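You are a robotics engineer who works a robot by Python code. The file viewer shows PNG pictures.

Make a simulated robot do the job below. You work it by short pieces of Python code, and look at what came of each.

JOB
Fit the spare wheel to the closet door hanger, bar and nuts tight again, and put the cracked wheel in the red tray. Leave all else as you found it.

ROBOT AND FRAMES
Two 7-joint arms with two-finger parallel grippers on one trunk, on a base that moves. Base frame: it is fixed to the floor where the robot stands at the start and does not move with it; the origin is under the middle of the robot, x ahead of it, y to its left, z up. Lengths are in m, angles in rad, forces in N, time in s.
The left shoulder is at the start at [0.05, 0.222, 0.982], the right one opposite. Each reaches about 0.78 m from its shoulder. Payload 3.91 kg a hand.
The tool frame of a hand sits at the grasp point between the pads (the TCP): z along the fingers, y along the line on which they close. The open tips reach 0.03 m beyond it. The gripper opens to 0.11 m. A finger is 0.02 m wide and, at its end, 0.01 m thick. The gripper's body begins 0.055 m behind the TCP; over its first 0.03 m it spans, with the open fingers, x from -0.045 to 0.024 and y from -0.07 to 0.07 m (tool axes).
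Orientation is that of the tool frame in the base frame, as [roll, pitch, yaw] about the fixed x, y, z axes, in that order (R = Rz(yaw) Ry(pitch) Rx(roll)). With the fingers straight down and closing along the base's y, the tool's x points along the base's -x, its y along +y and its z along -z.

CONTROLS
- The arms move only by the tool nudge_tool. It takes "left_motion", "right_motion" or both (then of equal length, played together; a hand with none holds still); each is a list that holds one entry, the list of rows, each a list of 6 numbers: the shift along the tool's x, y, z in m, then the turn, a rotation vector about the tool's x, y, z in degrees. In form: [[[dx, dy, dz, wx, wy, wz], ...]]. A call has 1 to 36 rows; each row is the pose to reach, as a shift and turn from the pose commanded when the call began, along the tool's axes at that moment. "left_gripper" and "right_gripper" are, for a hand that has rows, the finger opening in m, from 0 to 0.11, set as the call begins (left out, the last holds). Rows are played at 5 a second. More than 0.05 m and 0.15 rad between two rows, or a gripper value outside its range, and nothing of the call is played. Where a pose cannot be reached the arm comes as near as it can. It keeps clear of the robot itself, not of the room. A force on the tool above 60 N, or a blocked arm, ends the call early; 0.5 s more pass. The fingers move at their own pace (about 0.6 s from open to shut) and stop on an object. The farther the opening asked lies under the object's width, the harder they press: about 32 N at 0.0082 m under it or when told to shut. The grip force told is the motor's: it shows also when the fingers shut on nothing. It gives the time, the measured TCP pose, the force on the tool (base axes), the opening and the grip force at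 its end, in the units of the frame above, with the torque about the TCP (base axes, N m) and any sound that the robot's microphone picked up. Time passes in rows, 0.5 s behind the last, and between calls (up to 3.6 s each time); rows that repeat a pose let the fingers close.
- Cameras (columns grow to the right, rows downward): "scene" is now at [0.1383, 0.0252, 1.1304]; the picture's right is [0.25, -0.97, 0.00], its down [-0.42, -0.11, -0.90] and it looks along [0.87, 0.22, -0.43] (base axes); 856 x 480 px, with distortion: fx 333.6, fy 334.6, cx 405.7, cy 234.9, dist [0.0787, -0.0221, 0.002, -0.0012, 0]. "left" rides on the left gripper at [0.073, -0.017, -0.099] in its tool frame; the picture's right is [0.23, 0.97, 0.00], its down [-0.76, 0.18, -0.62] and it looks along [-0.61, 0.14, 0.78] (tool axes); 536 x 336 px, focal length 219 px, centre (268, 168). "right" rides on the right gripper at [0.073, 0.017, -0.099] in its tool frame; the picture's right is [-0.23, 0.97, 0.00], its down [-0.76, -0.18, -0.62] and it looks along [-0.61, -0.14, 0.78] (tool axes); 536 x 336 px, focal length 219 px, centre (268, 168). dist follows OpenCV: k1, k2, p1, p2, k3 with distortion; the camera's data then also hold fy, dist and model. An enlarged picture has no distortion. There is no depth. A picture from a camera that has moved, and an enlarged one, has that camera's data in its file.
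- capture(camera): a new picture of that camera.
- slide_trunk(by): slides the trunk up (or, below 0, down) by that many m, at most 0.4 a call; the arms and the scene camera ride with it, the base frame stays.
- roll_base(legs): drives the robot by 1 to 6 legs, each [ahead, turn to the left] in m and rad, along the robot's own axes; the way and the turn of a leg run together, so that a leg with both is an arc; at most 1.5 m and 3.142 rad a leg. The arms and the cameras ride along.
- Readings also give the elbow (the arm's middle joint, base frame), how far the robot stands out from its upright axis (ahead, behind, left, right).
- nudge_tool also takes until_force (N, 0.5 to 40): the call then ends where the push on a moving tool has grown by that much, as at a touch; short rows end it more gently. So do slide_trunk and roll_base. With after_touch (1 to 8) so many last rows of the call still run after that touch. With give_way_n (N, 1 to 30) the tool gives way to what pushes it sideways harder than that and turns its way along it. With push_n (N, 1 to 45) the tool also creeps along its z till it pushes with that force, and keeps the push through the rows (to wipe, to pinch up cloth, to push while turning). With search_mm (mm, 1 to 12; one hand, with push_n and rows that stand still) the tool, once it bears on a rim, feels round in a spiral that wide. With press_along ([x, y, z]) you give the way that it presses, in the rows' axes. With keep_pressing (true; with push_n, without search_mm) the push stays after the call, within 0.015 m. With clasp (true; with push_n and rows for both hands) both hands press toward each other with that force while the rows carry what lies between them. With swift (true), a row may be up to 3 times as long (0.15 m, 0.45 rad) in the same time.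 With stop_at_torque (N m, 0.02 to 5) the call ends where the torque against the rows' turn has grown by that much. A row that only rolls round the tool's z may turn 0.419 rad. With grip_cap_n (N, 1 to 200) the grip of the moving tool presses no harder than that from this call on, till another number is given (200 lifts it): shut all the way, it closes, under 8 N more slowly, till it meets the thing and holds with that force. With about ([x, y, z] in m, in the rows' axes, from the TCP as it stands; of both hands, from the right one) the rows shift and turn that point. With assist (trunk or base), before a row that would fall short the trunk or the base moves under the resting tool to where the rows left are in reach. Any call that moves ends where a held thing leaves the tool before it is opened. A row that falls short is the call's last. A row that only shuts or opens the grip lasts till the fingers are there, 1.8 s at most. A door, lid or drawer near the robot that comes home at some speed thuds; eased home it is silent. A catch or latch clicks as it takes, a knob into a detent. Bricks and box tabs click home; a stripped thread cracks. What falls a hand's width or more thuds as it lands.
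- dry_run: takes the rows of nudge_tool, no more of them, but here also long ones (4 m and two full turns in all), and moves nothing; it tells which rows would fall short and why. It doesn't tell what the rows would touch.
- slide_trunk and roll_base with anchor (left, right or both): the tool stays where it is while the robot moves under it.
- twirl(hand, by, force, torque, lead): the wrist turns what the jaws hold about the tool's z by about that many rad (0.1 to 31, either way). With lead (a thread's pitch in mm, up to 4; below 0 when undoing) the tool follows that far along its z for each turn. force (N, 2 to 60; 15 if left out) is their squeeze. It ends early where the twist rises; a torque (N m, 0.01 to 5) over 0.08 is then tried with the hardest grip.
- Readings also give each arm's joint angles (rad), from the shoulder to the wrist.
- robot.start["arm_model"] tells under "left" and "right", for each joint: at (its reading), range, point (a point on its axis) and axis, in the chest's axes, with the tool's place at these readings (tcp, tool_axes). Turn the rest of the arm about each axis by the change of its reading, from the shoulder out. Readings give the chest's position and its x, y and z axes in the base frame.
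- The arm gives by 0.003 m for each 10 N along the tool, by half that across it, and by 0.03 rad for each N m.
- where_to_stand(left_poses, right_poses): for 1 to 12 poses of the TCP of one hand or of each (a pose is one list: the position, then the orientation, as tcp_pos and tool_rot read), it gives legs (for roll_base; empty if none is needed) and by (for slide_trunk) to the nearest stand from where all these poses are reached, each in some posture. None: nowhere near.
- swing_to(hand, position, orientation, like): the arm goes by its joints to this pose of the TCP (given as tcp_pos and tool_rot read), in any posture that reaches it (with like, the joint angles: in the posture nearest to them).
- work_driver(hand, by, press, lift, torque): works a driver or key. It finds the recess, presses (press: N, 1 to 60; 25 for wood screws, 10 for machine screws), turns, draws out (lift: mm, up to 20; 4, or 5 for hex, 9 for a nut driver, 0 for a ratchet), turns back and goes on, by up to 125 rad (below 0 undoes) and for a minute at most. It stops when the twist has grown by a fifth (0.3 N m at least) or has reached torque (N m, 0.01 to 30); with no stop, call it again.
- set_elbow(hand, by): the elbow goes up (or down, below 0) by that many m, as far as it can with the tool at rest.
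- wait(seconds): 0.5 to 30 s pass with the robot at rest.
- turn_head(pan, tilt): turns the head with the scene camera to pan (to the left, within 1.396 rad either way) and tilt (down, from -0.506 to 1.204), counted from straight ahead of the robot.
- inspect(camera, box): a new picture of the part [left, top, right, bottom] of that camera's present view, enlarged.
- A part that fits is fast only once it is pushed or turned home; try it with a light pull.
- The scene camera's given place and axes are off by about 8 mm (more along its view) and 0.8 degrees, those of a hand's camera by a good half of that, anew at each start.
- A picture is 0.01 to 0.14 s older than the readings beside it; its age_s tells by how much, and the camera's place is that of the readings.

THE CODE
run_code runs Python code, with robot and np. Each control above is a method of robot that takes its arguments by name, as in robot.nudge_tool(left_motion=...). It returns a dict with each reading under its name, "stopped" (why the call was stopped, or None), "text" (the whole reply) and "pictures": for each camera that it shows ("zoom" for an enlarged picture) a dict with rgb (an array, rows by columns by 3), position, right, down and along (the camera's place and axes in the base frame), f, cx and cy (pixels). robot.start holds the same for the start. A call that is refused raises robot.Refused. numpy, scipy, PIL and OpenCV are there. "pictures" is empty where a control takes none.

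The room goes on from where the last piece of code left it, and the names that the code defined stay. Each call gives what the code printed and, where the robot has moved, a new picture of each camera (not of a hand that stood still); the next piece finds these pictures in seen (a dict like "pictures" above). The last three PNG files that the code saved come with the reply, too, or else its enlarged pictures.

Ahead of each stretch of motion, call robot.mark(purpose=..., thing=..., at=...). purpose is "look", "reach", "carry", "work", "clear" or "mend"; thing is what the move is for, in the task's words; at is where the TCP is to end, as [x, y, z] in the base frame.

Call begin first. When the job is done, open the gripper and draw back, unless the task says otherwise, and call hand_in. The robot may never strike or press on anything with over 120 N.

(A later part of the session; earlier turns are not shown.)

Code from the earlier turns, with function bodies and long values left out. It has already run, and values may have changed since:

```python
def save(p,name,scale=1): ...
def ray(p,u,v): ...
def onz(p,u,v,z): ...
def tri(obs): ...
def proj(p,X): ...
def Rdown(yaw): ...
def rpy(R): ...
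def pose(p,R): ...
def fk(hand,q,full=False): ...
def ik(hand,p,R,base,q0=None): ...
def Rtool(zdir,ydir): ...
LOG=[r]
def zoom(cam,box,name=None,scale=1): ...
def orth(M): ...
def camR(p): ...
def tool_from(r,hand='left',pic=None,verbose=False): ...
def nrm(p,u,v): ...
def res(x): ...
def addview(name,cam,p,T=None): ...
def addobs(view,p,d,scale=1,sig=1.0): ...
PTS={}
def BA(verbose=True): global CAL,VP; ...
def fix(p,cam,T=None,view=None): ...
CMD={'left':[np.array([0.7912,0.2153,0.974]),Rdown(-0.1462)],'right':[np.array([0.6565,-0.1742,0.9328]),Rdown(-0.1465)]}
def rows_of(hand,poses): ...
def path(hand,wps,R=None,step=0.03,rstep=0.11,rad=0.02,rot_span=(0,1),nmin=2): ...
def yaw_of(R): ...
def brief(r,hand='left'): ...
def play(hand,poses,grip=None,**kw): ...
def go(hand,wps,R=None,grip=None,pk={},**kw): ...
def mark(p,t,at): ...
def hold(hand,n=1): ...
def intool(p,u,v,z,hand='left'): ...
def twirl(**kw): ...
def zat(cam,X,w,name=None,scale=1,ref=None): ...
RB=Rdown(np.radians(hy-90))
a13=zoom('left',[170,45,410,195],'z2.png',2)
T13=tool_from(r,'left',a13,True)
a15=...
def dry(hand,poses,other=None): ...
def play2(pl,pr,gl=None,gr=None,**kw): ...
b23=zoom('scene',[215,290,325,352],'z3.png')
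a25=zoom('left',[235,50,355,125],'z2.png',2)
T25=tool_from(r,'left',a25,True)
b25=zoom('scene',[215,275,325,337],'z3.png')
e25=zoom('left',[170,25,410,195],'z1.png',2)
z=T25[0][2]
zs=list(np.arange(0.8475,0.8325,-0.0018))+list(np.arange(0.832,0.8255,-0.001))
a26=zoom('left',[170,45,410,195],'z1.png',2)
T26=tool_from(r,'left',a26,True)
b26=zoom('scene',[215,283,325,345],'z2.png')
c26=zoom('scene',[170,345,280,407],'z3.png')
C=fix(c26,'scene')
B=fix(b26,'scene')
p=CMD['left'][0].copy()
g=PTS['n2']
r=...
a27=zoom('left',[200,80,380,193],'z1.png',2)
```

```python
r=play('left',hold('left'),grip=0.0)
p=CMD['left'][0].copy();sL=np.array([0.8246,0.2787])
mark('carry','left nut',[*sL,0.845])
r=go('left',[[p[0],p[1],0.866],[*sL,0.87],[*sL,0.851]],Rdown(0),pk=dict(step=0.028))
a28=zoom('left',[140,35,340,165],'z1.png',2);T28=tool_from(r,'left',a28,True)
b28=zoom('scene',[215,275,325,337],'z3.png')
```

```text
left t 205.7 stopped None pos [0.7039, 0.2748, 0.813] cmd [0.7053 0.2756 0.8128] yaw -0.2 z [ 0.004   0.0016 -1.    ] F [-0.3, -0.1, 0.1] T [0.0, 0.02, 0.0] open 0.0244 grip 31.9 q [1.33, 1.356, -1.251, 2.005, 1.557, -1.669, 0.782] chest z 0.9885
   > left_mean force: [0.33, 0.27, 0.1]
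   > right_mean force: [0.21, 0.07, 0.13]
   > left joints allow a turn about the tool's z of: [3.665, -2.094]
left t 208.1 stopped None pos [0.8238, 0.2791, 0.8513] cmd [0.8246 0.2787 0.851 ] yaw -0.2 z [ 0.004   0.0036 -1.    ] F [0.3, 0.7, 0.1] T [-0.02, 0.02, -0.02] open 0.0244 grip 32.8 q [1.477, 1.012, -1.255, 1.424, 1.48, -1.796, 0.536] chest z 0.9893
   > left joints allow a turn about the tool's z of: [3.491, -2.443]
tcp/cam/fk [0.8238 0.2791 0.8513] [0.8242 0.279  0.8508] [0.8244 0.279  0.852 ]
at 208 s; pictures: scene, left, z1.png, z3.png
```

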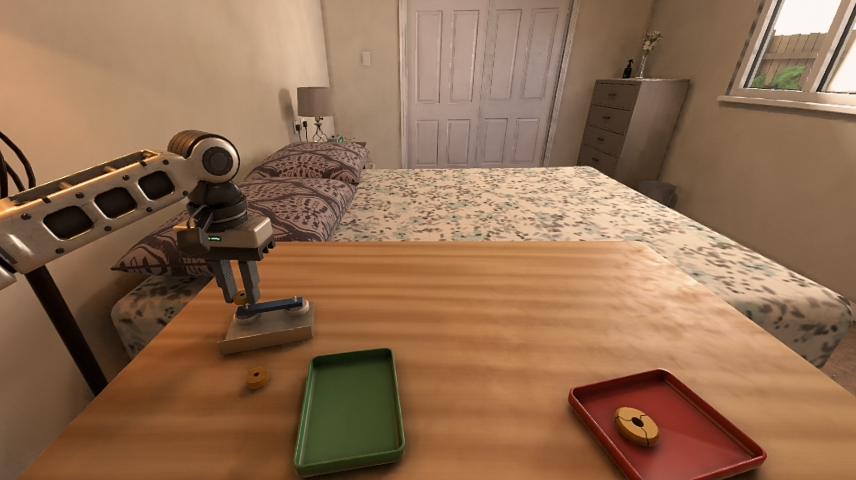

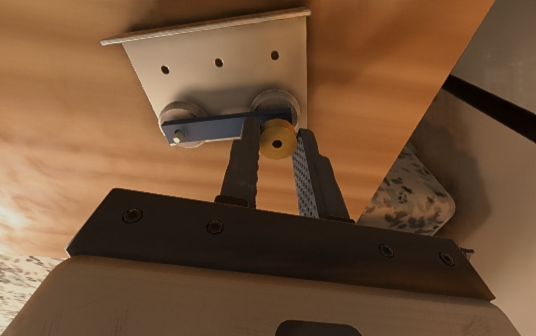

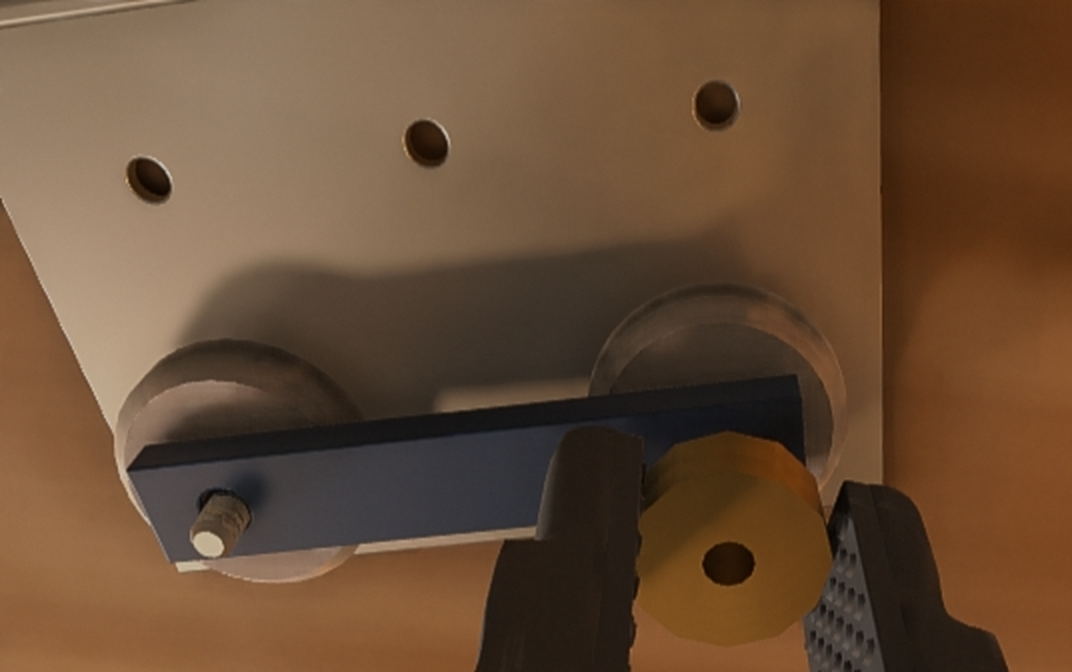

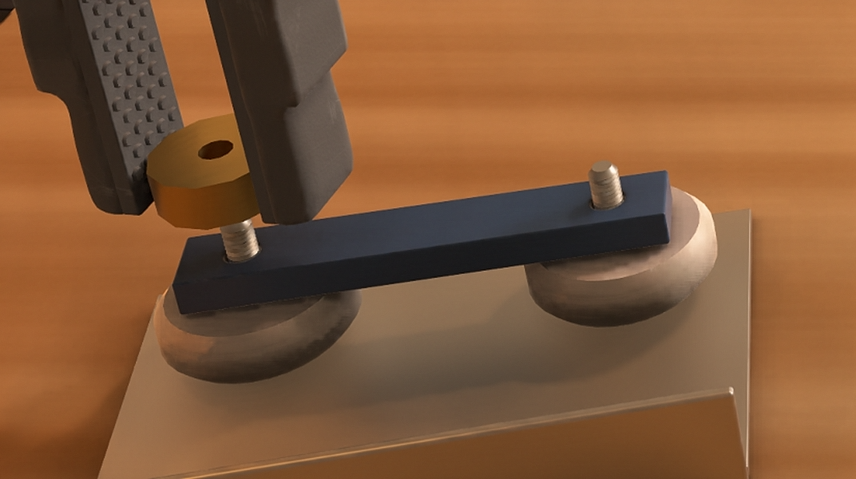

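```python
A=fix(a28,'left',T28);z=T28[0][2]
nut=onz(A,729/2,564/2,z-0.0205);s_=onz(A,208/2,544/2,0.8146)
q=np.array([onz(A,u/2,v/2,0.7823) for u,v in ((716,105),(427,143),(149.5,180))]);u_=q[0]-q[2];u_/=np.linalg.norm(u_);n_=np.array([u_[1],-u_[0],0])
print('nut',nut,'stud from R',s_+0.072*u_,'from holes',q.mean(0)+0.0357*u_+0.0401*n_)
B=fix(b28,'scene');print('scene nut',onz(B,216,150,z-0.0205),'stud',onz(B,601.5,166.5,0.8146)+0.072*u_)
```

```text
nut [0.8242 0.2792 0.8306] stud from R [0.8229 0.2781 0.8146] from holes [0.8228 0.2781 0.7823]
scene nut [0.8258 0.2795 0.8306] stud [0.8243 0.2785 0.8146]
at 208 s; pictures: none, as the robot has not moved
```

```python
p=CMD['left'][0]+[-0.0015,-0.0011,0]
zs=[0.8505,0.8497]+list(np.arange(0.849,0.8405,-0.001))
r=play('left',[(np.array([p[0],p[1],z]),Rdown(0)) for z in zs],until_force=3)
a29=zoom('left',[140,35,340,165],'z1.png',2);T29=tool_from(r,'left',a29,True)
b29=zoom('scene',[215,275,325,337],'z3.png')
```

```text
left t 210.9 stopped stopped in row 11 (left hand): the force on the tool changed by as much as was asked; the commanded pose now lies on the row's line, as far along as the tool got pos [0.8239, 0.2783, 0.8443] cmd [0.8239 0.2783 0.8443] yaw -0.2 z [ 0.004   0.0016 -1.    ] F [0.3, 0.3, -0.2] T [-0.01, -0.01, 0.01] open 0.0244 grip 32.6 q [1.459, 1.018, -1.255, 1.438, 1.478, -1.78, 0.545] chest z 0.9892
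   > left joints allow a turn about the tool's z of: [3.491, -2.443]
   > stopped in row 11 (left hand): the force on the tool changed by as much as was asked; the commanded pose now lies on the row's line, as far along as the tool got
tcp/cam/fk [0.8239 0.2783 0.8443] [0.8236 0.277  0.8438] [0.8227 0.2777 0.8445]
at 211 s; pictures: scene, left, z1.png, z3.png
```

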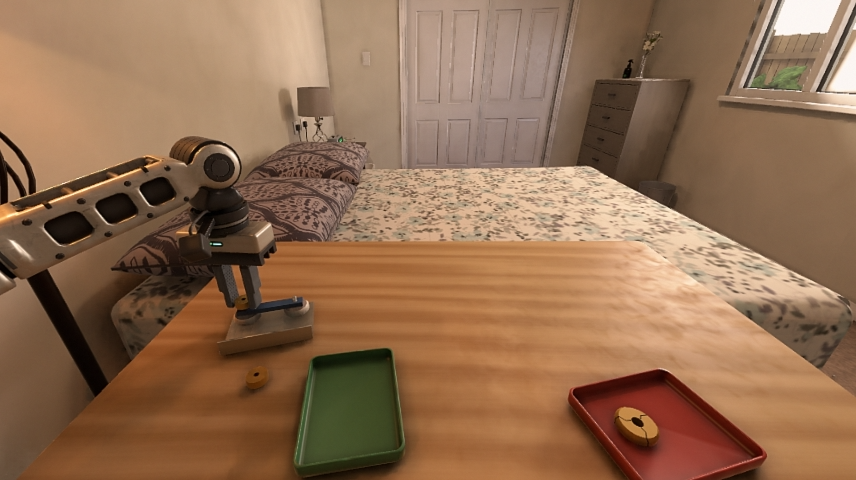

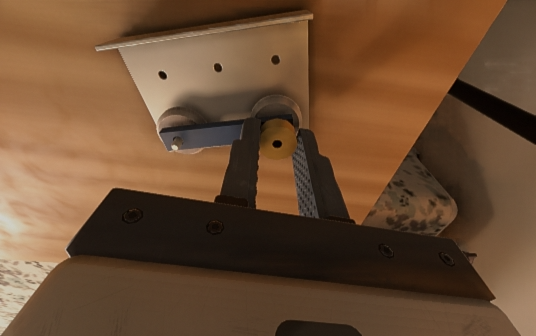

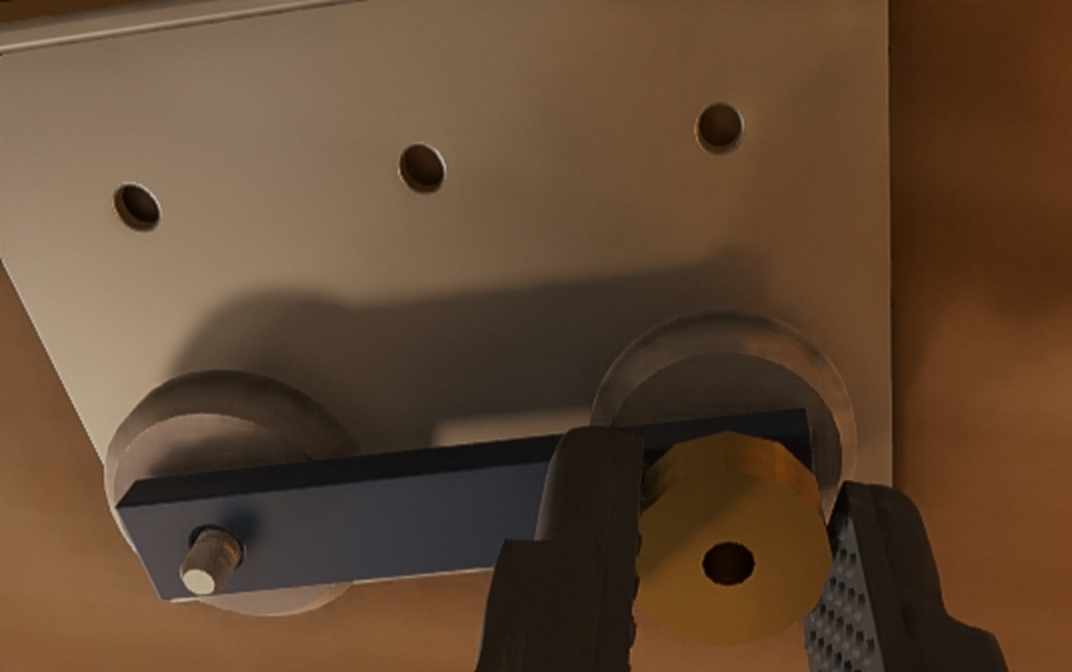

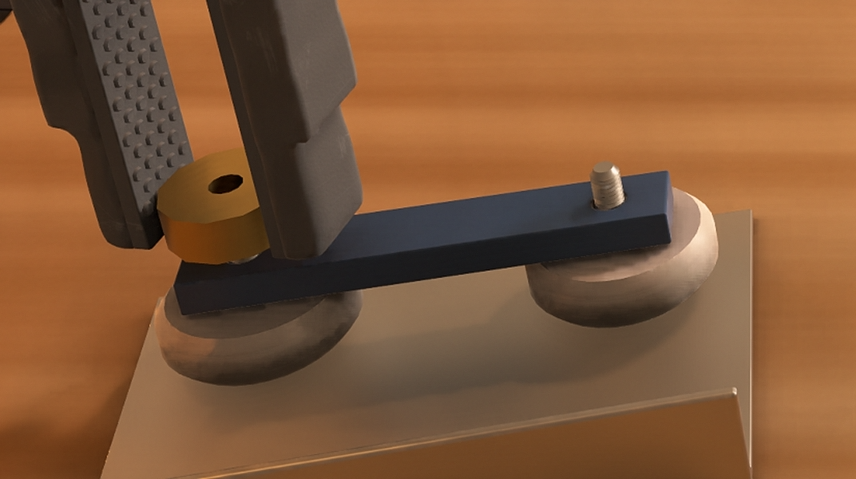

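```python
mark('work','left nut',[*CMD['left'][0][:2],0.840])
r=twirl(by=22.0,lead=1.0,force=15)
a30=zoom('left',[200,80,380,193],'z1.png',2);T30=tool_from(r,'left',a30)
b30=zoom('scene',[205,280,325,352],'z3.png')
```

```text
tcp/cam/fk [0.8248 0.28   0.8412] [0.8243 0.2803 0.8406] [0.8242 0.2794 0.8412]
left t 256.3 stopped None pos [0.8248, 0.28, 0.8412] cmd [0.8245 0.2802 0.8409] yaw 179.5 z [-0.0031 -0.0136 -0.9999] F [-0.5, 0.0, -0.3] T [-0.02, 0.02, 0.03] open 0.0385 grip 0.0 q [1.196, 0.937, -0.845, 1.421, 1.288, -1.934, -2.649] chest z 0.9895
   > left_mean force: [0.09, -0.28, -0.11]
   > right_mean force: [0.55, -0.41, -0.39]
   > fingers rolled: 21.991
   > strokes: 8
at 256 s; pictures: scene, left, z1.png, z3.png
```

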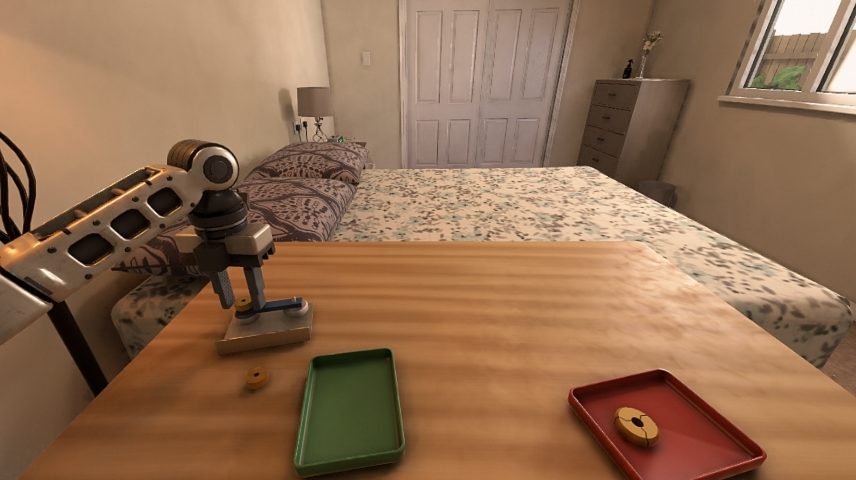

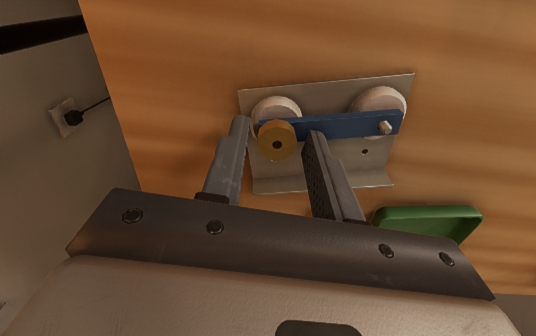

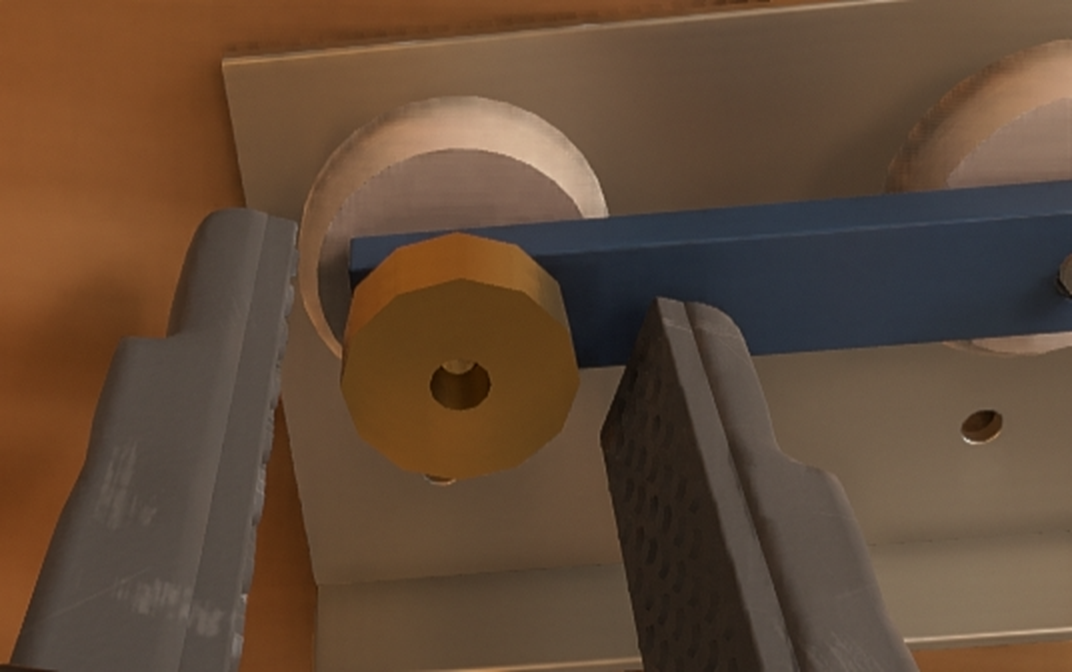

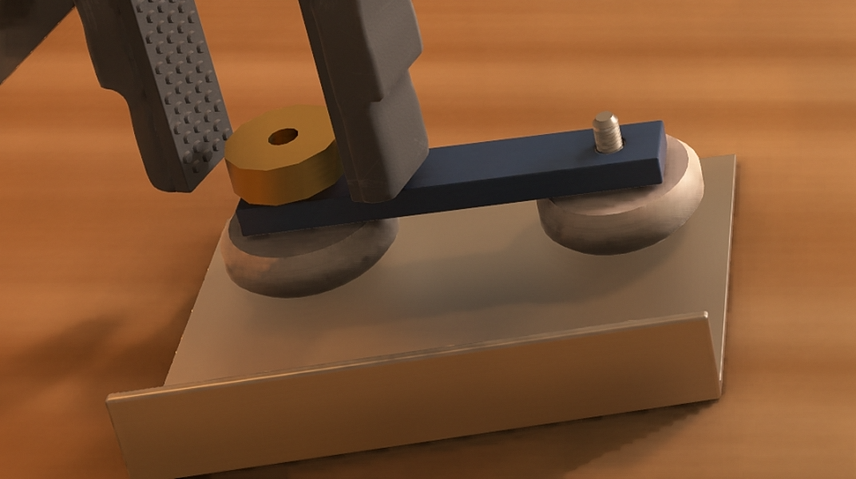

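```python
def roll(angles,grip=None,dz=0,**kw):
    a=dict(left_motion=[[[0,0,float(dz),0,0,float(x)] for x in angles]])
    if grip is not None:a['left_gripper']=grip
    r=robot.nudge_tool(**a,**kw);LOG.append(r)
    p=robot.capture(camera='left')['pictures']['left']
    CMD['left']=list(tool_from(r,'left',p));brief(r);return r
ang=[-8,-24,-46,-68,-90,-112,-134,-156,-178,-200,-220,-234,-240]
print(robot.dry_run(left_motion=[[[0,0,0,0,0,x] for x in ang]])['text'])
r=roll(ang)
a31=zoom('left',[200,80,380,193],'z1.png',2)
b31=zoom('scene',[205,280,325,352],'z3.png')
```

```text
every row is in reach
left t 259.4 stopped None pos [0.8234, 0.28, 0.8407] cmd [0.8237 0.2795 0.8408] yaw 59.6 z [-0.0005 -0.0159 -0.9999] F [-0.4, 0.7, 0.3] T [-0.01, -0.02, 0.0] open 0.0385 grip 0.0 q [1.288, 0.981, -1.0, 1.428, 1.374, -1.868, 1.56] chest z 0.9881
   > left joints allow a turn about the tool's z of: [4.538, -1.396]
at 259 s; pictures: scene, left, z1.png, z3.png
```

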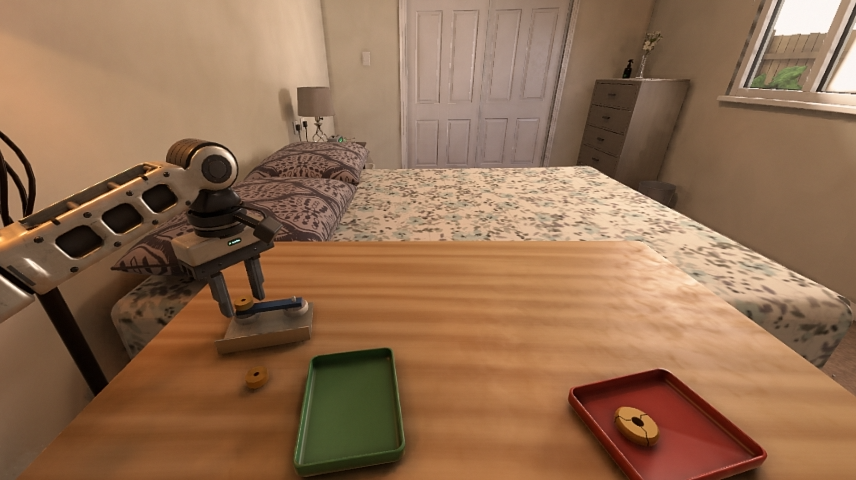

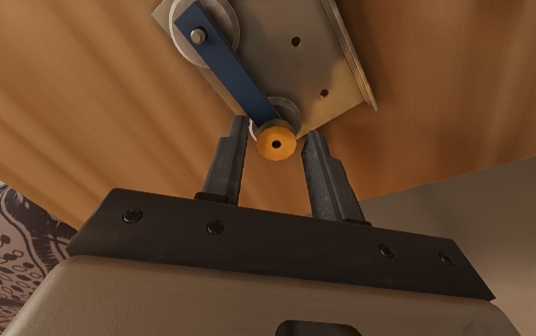

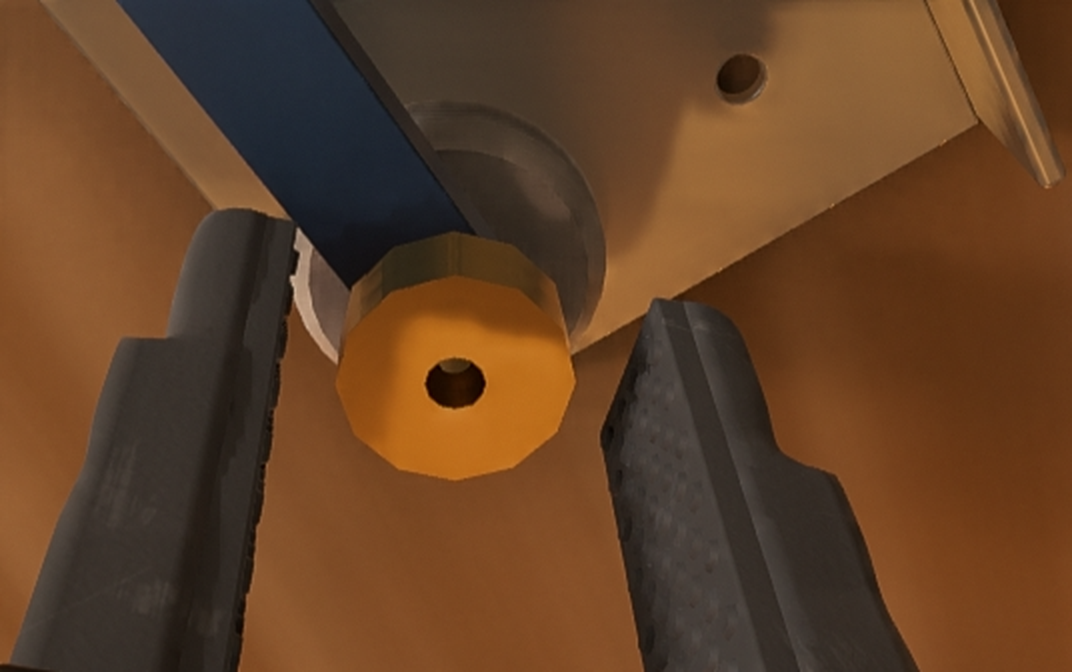

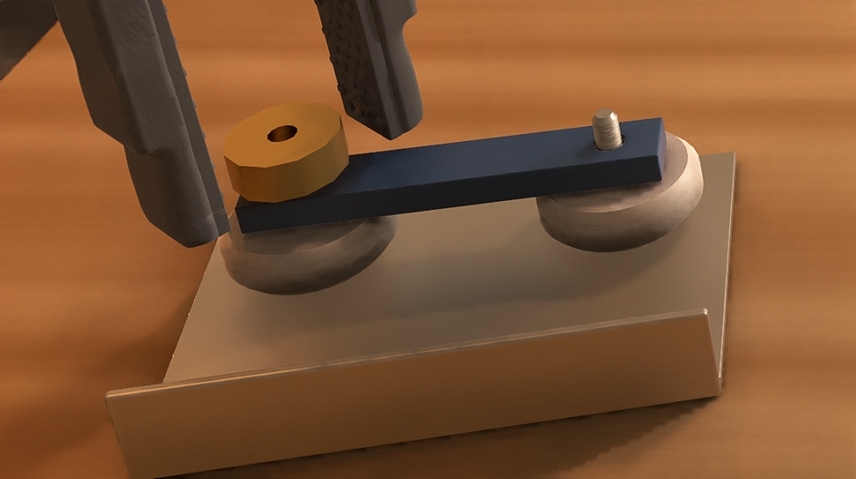

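```python
p,R=CMD['left'];t=intool(a31,455.5/2,383/2,0.0205);print(t)
c=p+R@t;Rv=Rdown(yaw_of(R))
r=play('left',[(np.array([c[0],c[1],p[2]]),Rv)]*2,grip=0.0)
ang=[0,0,6]+list(np.arange(20,121,14.3))+list(np.arange(125,238,4.5))
print(len(ang))
r=roll(ang[:36],push_n=10,stop_at_torque=0.15)
a32=zoom('left',[200,80,380,193],'z1.png',2)
b32=zoom('scene',[205,280,325,352],'z3.png')
```

```text
[-0.0005 -0.0004  0.0205]
left t 260.0 stopped None pos [0.8257, 0.2799, 0.8397] cmd [0.8244 0.2795 0.8408] yaw 59.9 z [ 0.0002 -0.0048 -1.    ] F [-1.2, 0.1, -0.4] T [-0.15, -0.05, -0.03] open 0.0247 grip 31.9 q [1.293, 0.974, -1.004, 1.421, 1.363, -1.873, 1.56] chest z 0.9881
   > left joints allow a turn about the tool's z of: [4.538, -1.396]
37
left t 266.5 stopped stopped in row 28 (left hand): the torque grew by the amount asked; the commanded pose is now the measured one pos [0.8263, 0.2805, 0.8394] cmd [0.8255 0.2803 0.8397] yaw -132.1 z [ 0.0048 -0.003  -1.    ] F [-0.5, 0.2, 2.6] T [0.0, 0.09, -0.07] open 0.0247 grip 31.9 q [1.323, 0.988, -1.058, 1.426, 1.386, -1.845, -1.78] chest z 0.9879
   > left joints allow a turn about the tool's z of: [1.222, -4.712]
   > stopped in row 28 (left hand): the torque grew by the amount asked; the commanded pose is now the measured one
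at 267 s; pictures: scene, left, z1.png, z3.png
```

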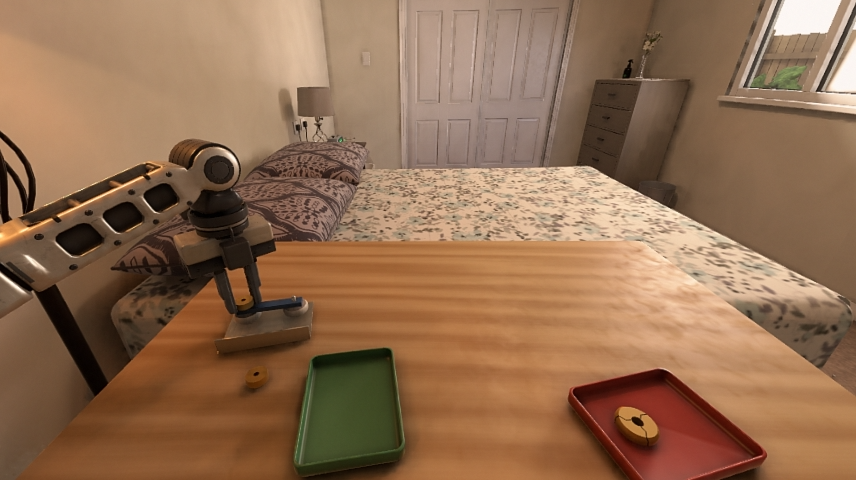

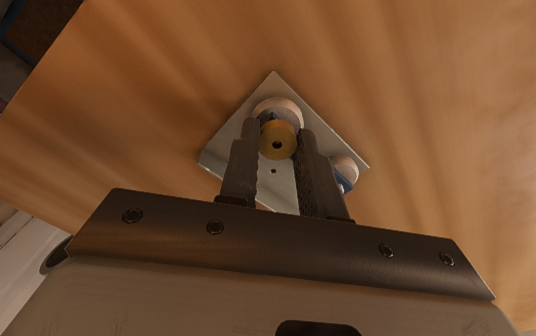

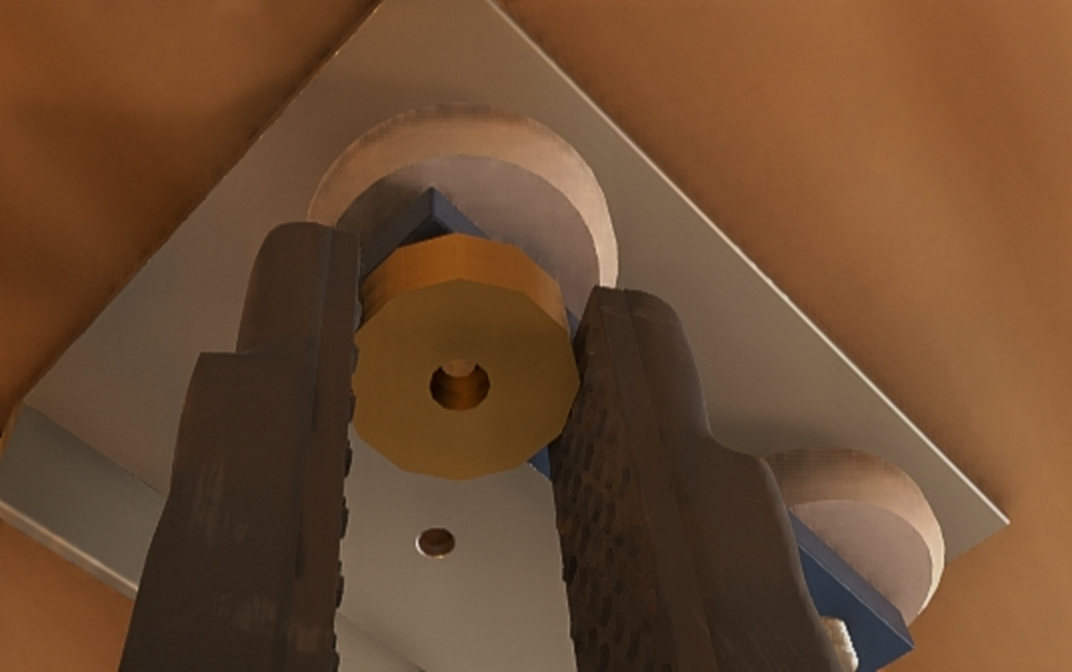

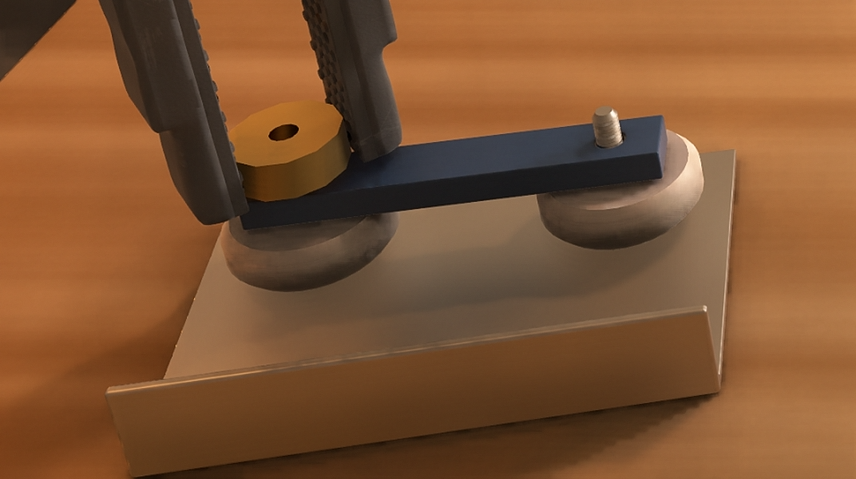

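```python
mark('clear','left nut',[*CMD['left'][0][:2],0.87])
r=play('left',hold('left'),grip=0.04)
p=CMD['left'][0].copy();g=PTS['n1']
mark('reach','right nut',[g[0],g[1],0.8128])
r=go('left',[[p[0],p[1],0.876],[g[0],g[1],0.862],[g[0],g[1],0.8128]],Rdown(0),pk=dict(step=0.028,rstep=0.14,rot_span=(0.04,0.92)))
a33=zoom('left',[200,80,380,193],'z1.png',2);T33=tool_from(r,'left',a33,True)
b33=zoom('scene',[205,280,325,352],'z3.png')
```

```text
left t 267.1 stopped None pos [0.8245, 0.2793, 0.8388] cmd [0.8255 0.2803 0.8397] yaw -132.1 z [ 0.0033 -0.0017 -1.    ] F [0.3, -0.4, 0.4] T [0.01, -0.02, 0.01] open 0.0401 grip 0.0 q [1.321, 0.988, -1.058, 1.428, 1.386, -1.843, -1.78] chest z 0.988
   > left_mean force: [0.02, 0.29, 1.0]
   > right_mean force: [-0.05, -0.03, -0.16]
   > left joints allow a turn about the tool's z of: [1.222, -4.712]
left t 273.1 stopped None pos [0.7168, 0.2042, 0.8123] cmd [0.7156 0.2063 0.8128] yaw -0.1 z [ 0.003   0.0016 -1.    ] F [-0.8, 0.5, -0.1] T [0.01, 0.0, -0.01] open 0.0401 grip 0.0 q [1.271, 1.129, -1.164, 2.0, 1.506, -1.745, 0.984] chest z 0.9897
   > left joints allow a turn about the tool's z of: [3.84, -1.92]
tcp/cam/fk [0.7168 0.2042 0.8123] [0.7159 0.2051 0.8125] [0.7171 0.2043 0.8135]
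at 273 s; pictures: scene, left, z1.png, z3.png
```

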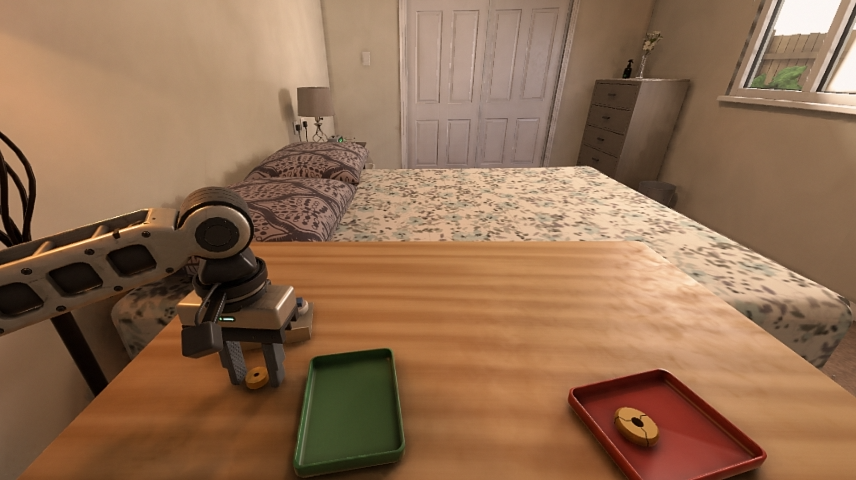

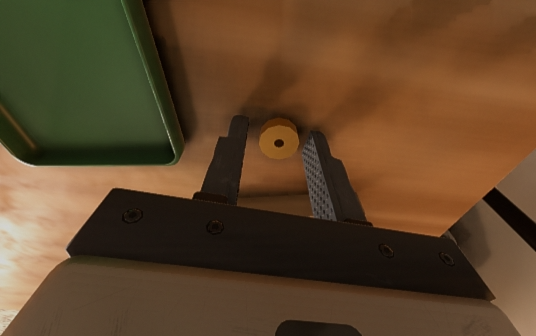

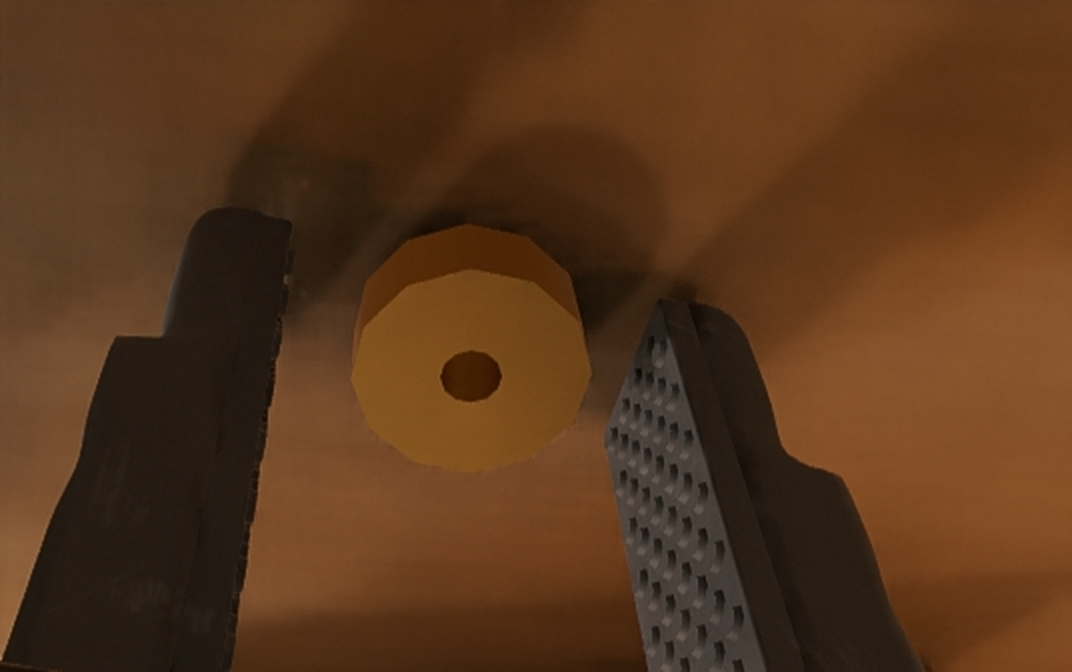

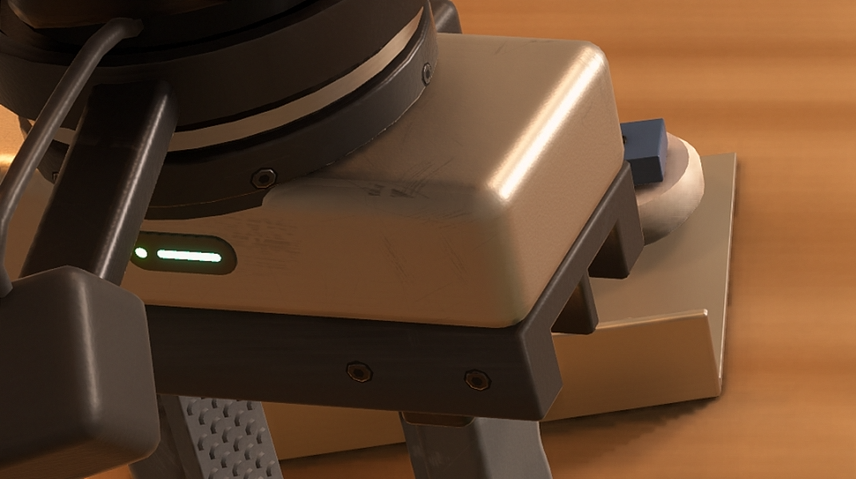

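```python
t=intool(a33,471/2,376/2,0.0202);print(t)
sR2=onz(fix(b32,'scene'),604,111,0.8146);print(sR2)
CMD['left'][0]=np.array([0.7164,0.2051,0.8126])
r=play('left',hold('left'),grip=0.0)
p=CMD['left'][0].copy();tg=sR2[:2]+[t[0]-0.0005,0]
mark('carry','right nut',[*tg,0.844])
r=go('left',[[p[0],p[1],0.866],[*tg,0.87],[*tg,0.851]],Rdown(0),pk=dict(step=0.028))
a34=zoom('left',[220,40,430,185],'z1.png',2);T34=tool_from(r,'left',a34,True)
b34=zoom('scene',[215,275,325,337],'z3.png')
```

```text
[0.0009 0.0009 0.0202]
[0.8477 0.2113 0.8146]
left t 273.7 stopped None pos [0.7168, 0.2041, 0.8121] cmd [0.7164 0.2051 0.8126] yaw -0.1 z [ 0.001   0.0016 -1.    ] F [0.0, 0.3, 0.5] T [0.03, 0.01, 0.0] open 0.0246 grip 32.2 q [1.271, 1.129, -1.164, 2.0, 1.506, -1.745, 0.984] chest z 0.9896
   > left_mean force: [0.01, -0.32, -0.19]
   > right_mean force: [0.16, 0.05, -0.13]
   > left joints allow a turn about the tool's z of: [3.84, -1.92]
left t 276.2 stopped None pos [0.8488, 0.2147, 0.8493] cmd [0.8481 0.2113 0.851 ] yaw -0.1 z [ 0.001   0.0016 -1.    ] F [-0.3, -0.1, -0.2] T [0.01, 0.01, 0.03] open 0.0246 grip 31.8 q [1.452, 0.815, -1.194, 1.332, 1.417, -1.831, 0.628] chest z 0.9866
   > left joints allow a turn about the tool's z of: [3.491, -2.443]
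tcp/cam/fk [0.8488 0.2147 0.8493] [0.8482 0.2138 0.8512] [0.8473 0.2132 0.8494]
at 276 s; pictures: scene, left, z1.png, z3.png
```

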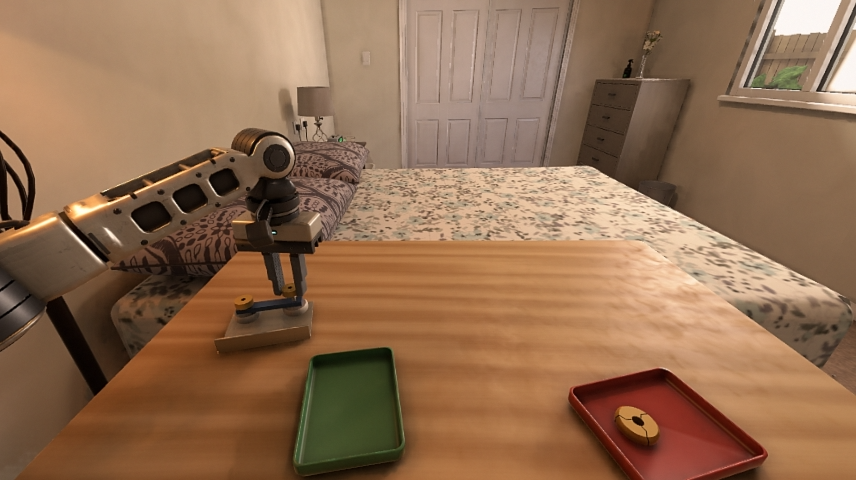

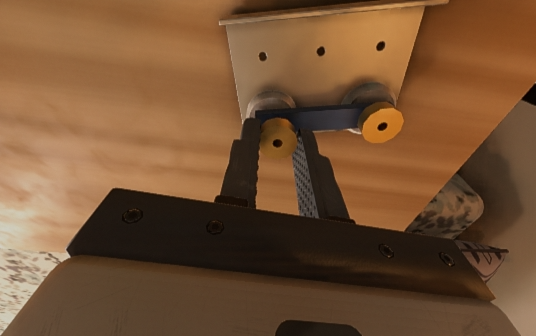

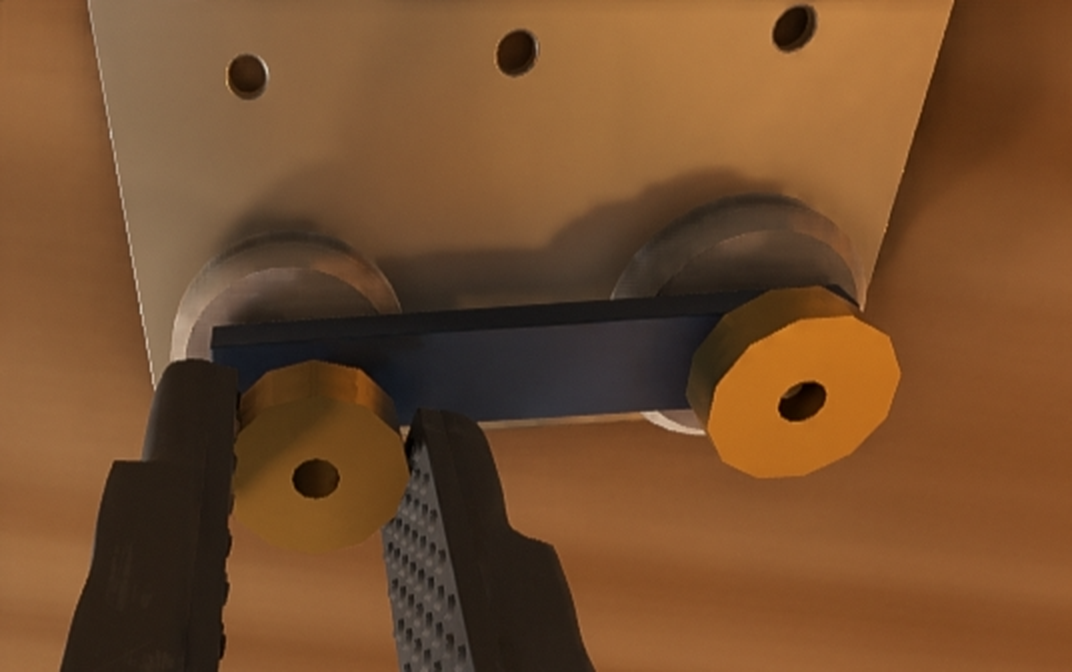

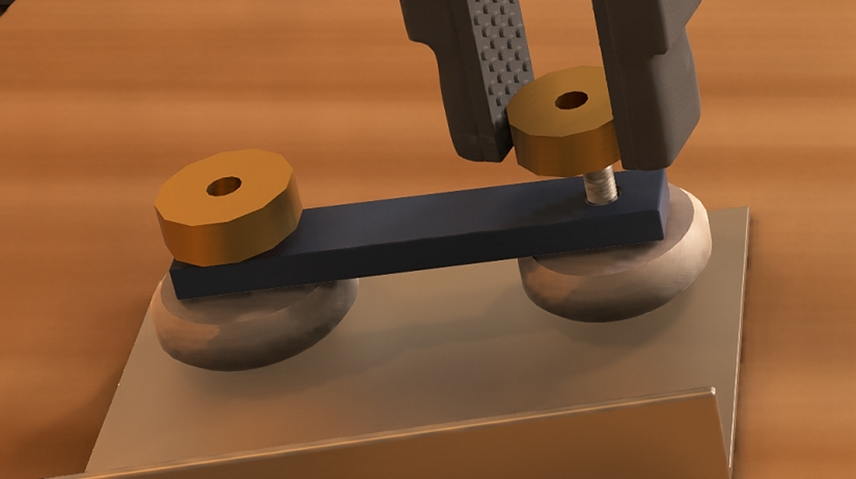

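```python
A=fix(a34,'left',T34);z=T34[0][2]
nut=onz(A,316.5/2,478.5/2,z-0.0201);s_=onz(A,802/2,401.5/2,0.8199)
q=np.array([onz(A,u/2,v/2,0.7823) for u,v in ((794.5,28.5),(517,53),(247,77))]);u_=q[0]-q[2];print(np.linalg.norm(u_));u_/=np.linalg.norm(u_);n_=np.array([u_[1],-u_[0],0])
print('nut',nut,'stud from L',s_-0.072*u_,'from holes',q.mean(0)-0.0363*u_+0.0401*n_)
B=fix(b34,'scene');print('scene nut',onz(B,571.5,100,z-0.0201),'stud',onz(B,224,186.5,0.8199)-0.072*u_)
```

```text
0.08019772834034779
nut [0.8478 0.2143 0.8301] stud from L [0.8477 0.2116 0.8199] from holes [0.8477 0.2112 0.7823]
scene nut [0.8472 0.2138 0.8301] stud [0.8472 0.2111 0.8199]
at 276 s; pictures: none, as the robot has not moved
```

```python
p=CMD['left'][0]+[0,-0.0029,0]
zs=[0.851,0.8505,0.8498]+list(np.arange(0.849,0.8405,-0.001))
r=play('left',[(np.array([p[0],p[1],z]),Rdown(0)) for z in zs],until_force=3)
a35=zoom('left',[220,40,430,185],'z1.png',2);T35=tool_from(r,'left',a35,True)
b35=zoom('scene',[215,275,325,337],'z3.png')
```

```text
left t 278.2 stopped stopped in row 8 (left hand): the force on the tool changed by as much as was asked; the commanded pose now lies on the row's line, as far along as the tool got pos [0.8488, 0.2102, 0.8485] cmd [0.8488 0.2102 0.8485] yaw -0.0 z [ 0.002   0.0006 -1.    ] F [-0.2, -0.1, 0.0] T [0.01, 0.02, 0.01] open 0.0246 grip 31.8 q [1.449, 0.805, -1.194, 1.332, 1.414, -1.829, 0.637] chest z 0.9865
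   > left joints allow a turn about the tool's z of: [3.491, -2.269]
   > stopped in row 8 (left hand): the force on the tool changed by as much as was asked; the commanded pose now lies on the row's line, as far along as the tool got
tcp/cam/fk [0.8488 0.2102 0.8485] [0.849  0.2089 0.8482] [0.8477 0.2084 0.8478]
at 278 s; pictures: scene, left, z1.png, z3.png
```

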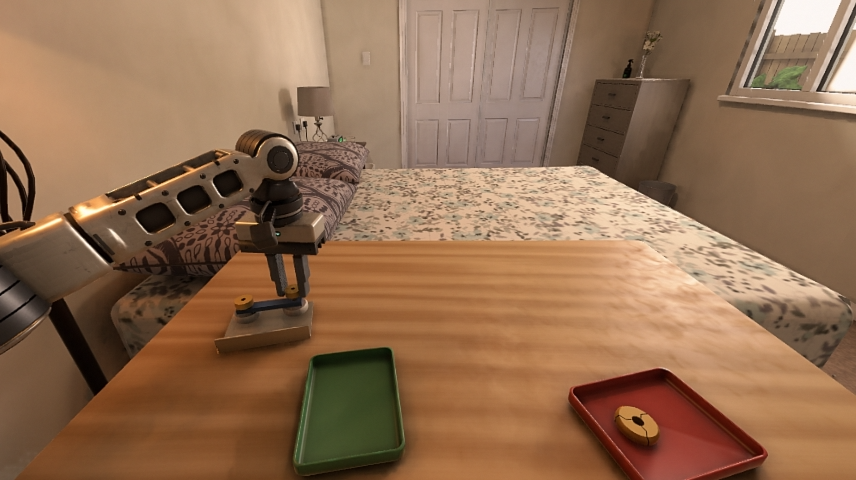

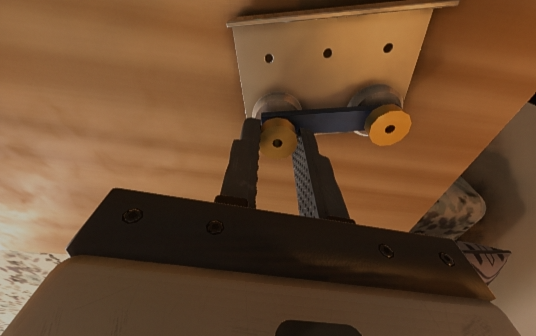

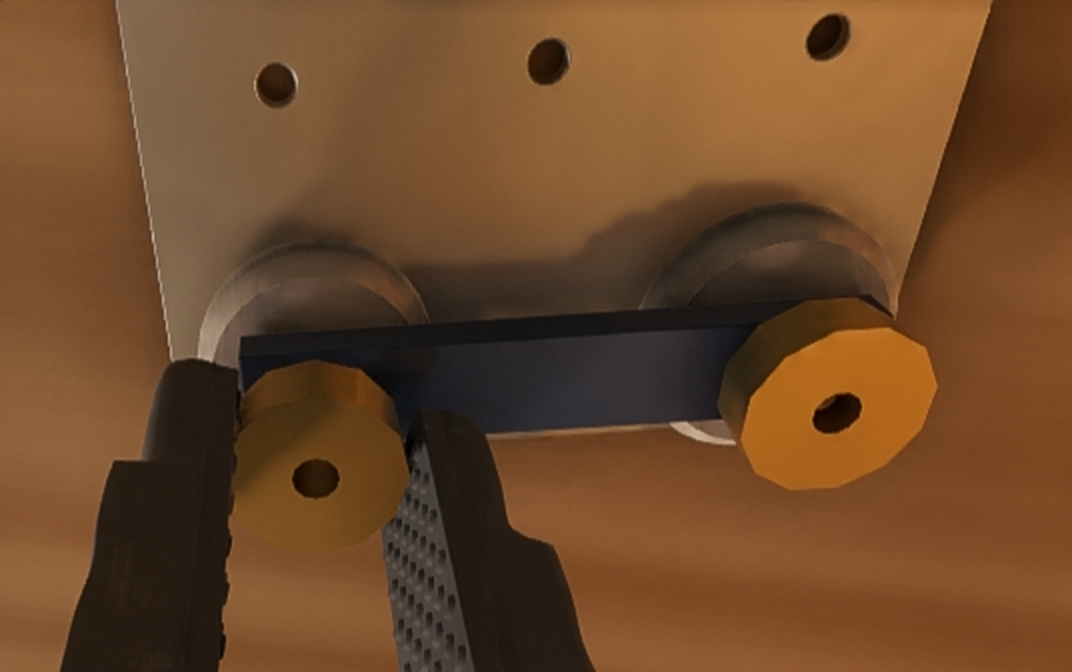

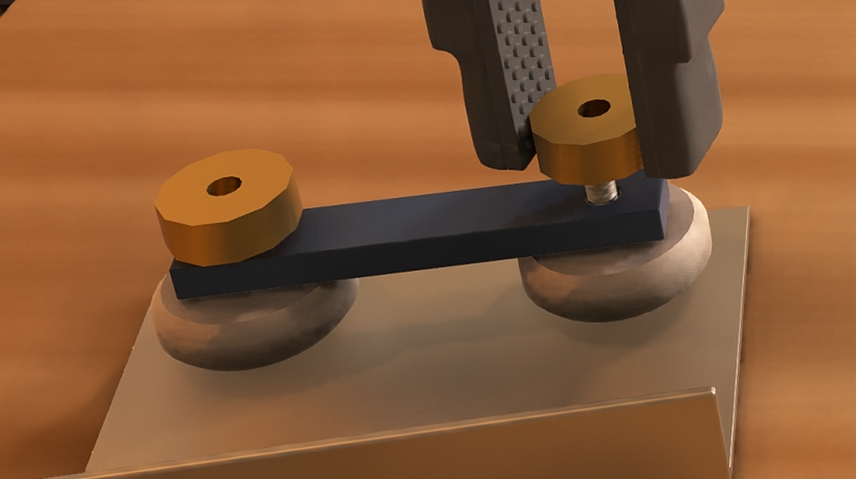

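```python
A=fix(a35,'left',T35);z=T35[0][2]
nut=onz(A,316.5/2,478.5/2,z-0.0201);s_=onz(A,836.5/2,413/2,0.8199)
print('off',s_-0.072*u_-nut)
B=fix(b35,'scene');o2=onz(B,224,186.5,0.8199)-0.072*u_-onz(B,593.5,108,z-0.0201);print('scene off',o2)
off=(s_-0.072*u_-nut+o2)/2;off[2]=0
mark('mend','right nut',CMD['left'][0]+off)
p=CMD['left'][0].copy();R=CMD['left'][1].copy()
r=play('left',[(p+off*0.4+[0,0,0.0006],R),(p+off+[0,0,0.0006],R)])
a36=zoom('left',[220,40,430,185],'z1.png',2);T36=tool_from(r,'left',a36,True)
b36=zoom('scene',[215,275,325,337],'z3.png')
```

```text
off [-0.0003  0.0017 -0.0084]
scene off [-0.0002  0.0016 -0.0084]
left t 279.0 stopped None pos [0.8461, 0.2113, 0.848] cmd [0.8485 0.2119 0.8491] yaw -0.0 z [ 0.004   0.0006 -1.    ] F [-0.2, 1.2, -0.7] T [-0.01, -0.02, -0.04] open 0.0246 grip 32.2 q [1.447, 0.813, -1.19, 1.339, 1.415, -1.831, 0.637] chest z 0.9865
   > left joints allow a turn about the tool's z of: [3.491, -2.269]
tcp/cam/fk [0.8461 0.2113 0.848 ] [0.8483 0.2123 0.8486] [0.8465 0.2108 0.8484]
at 279 s; pictures: scene, z1.png, z3.png
```

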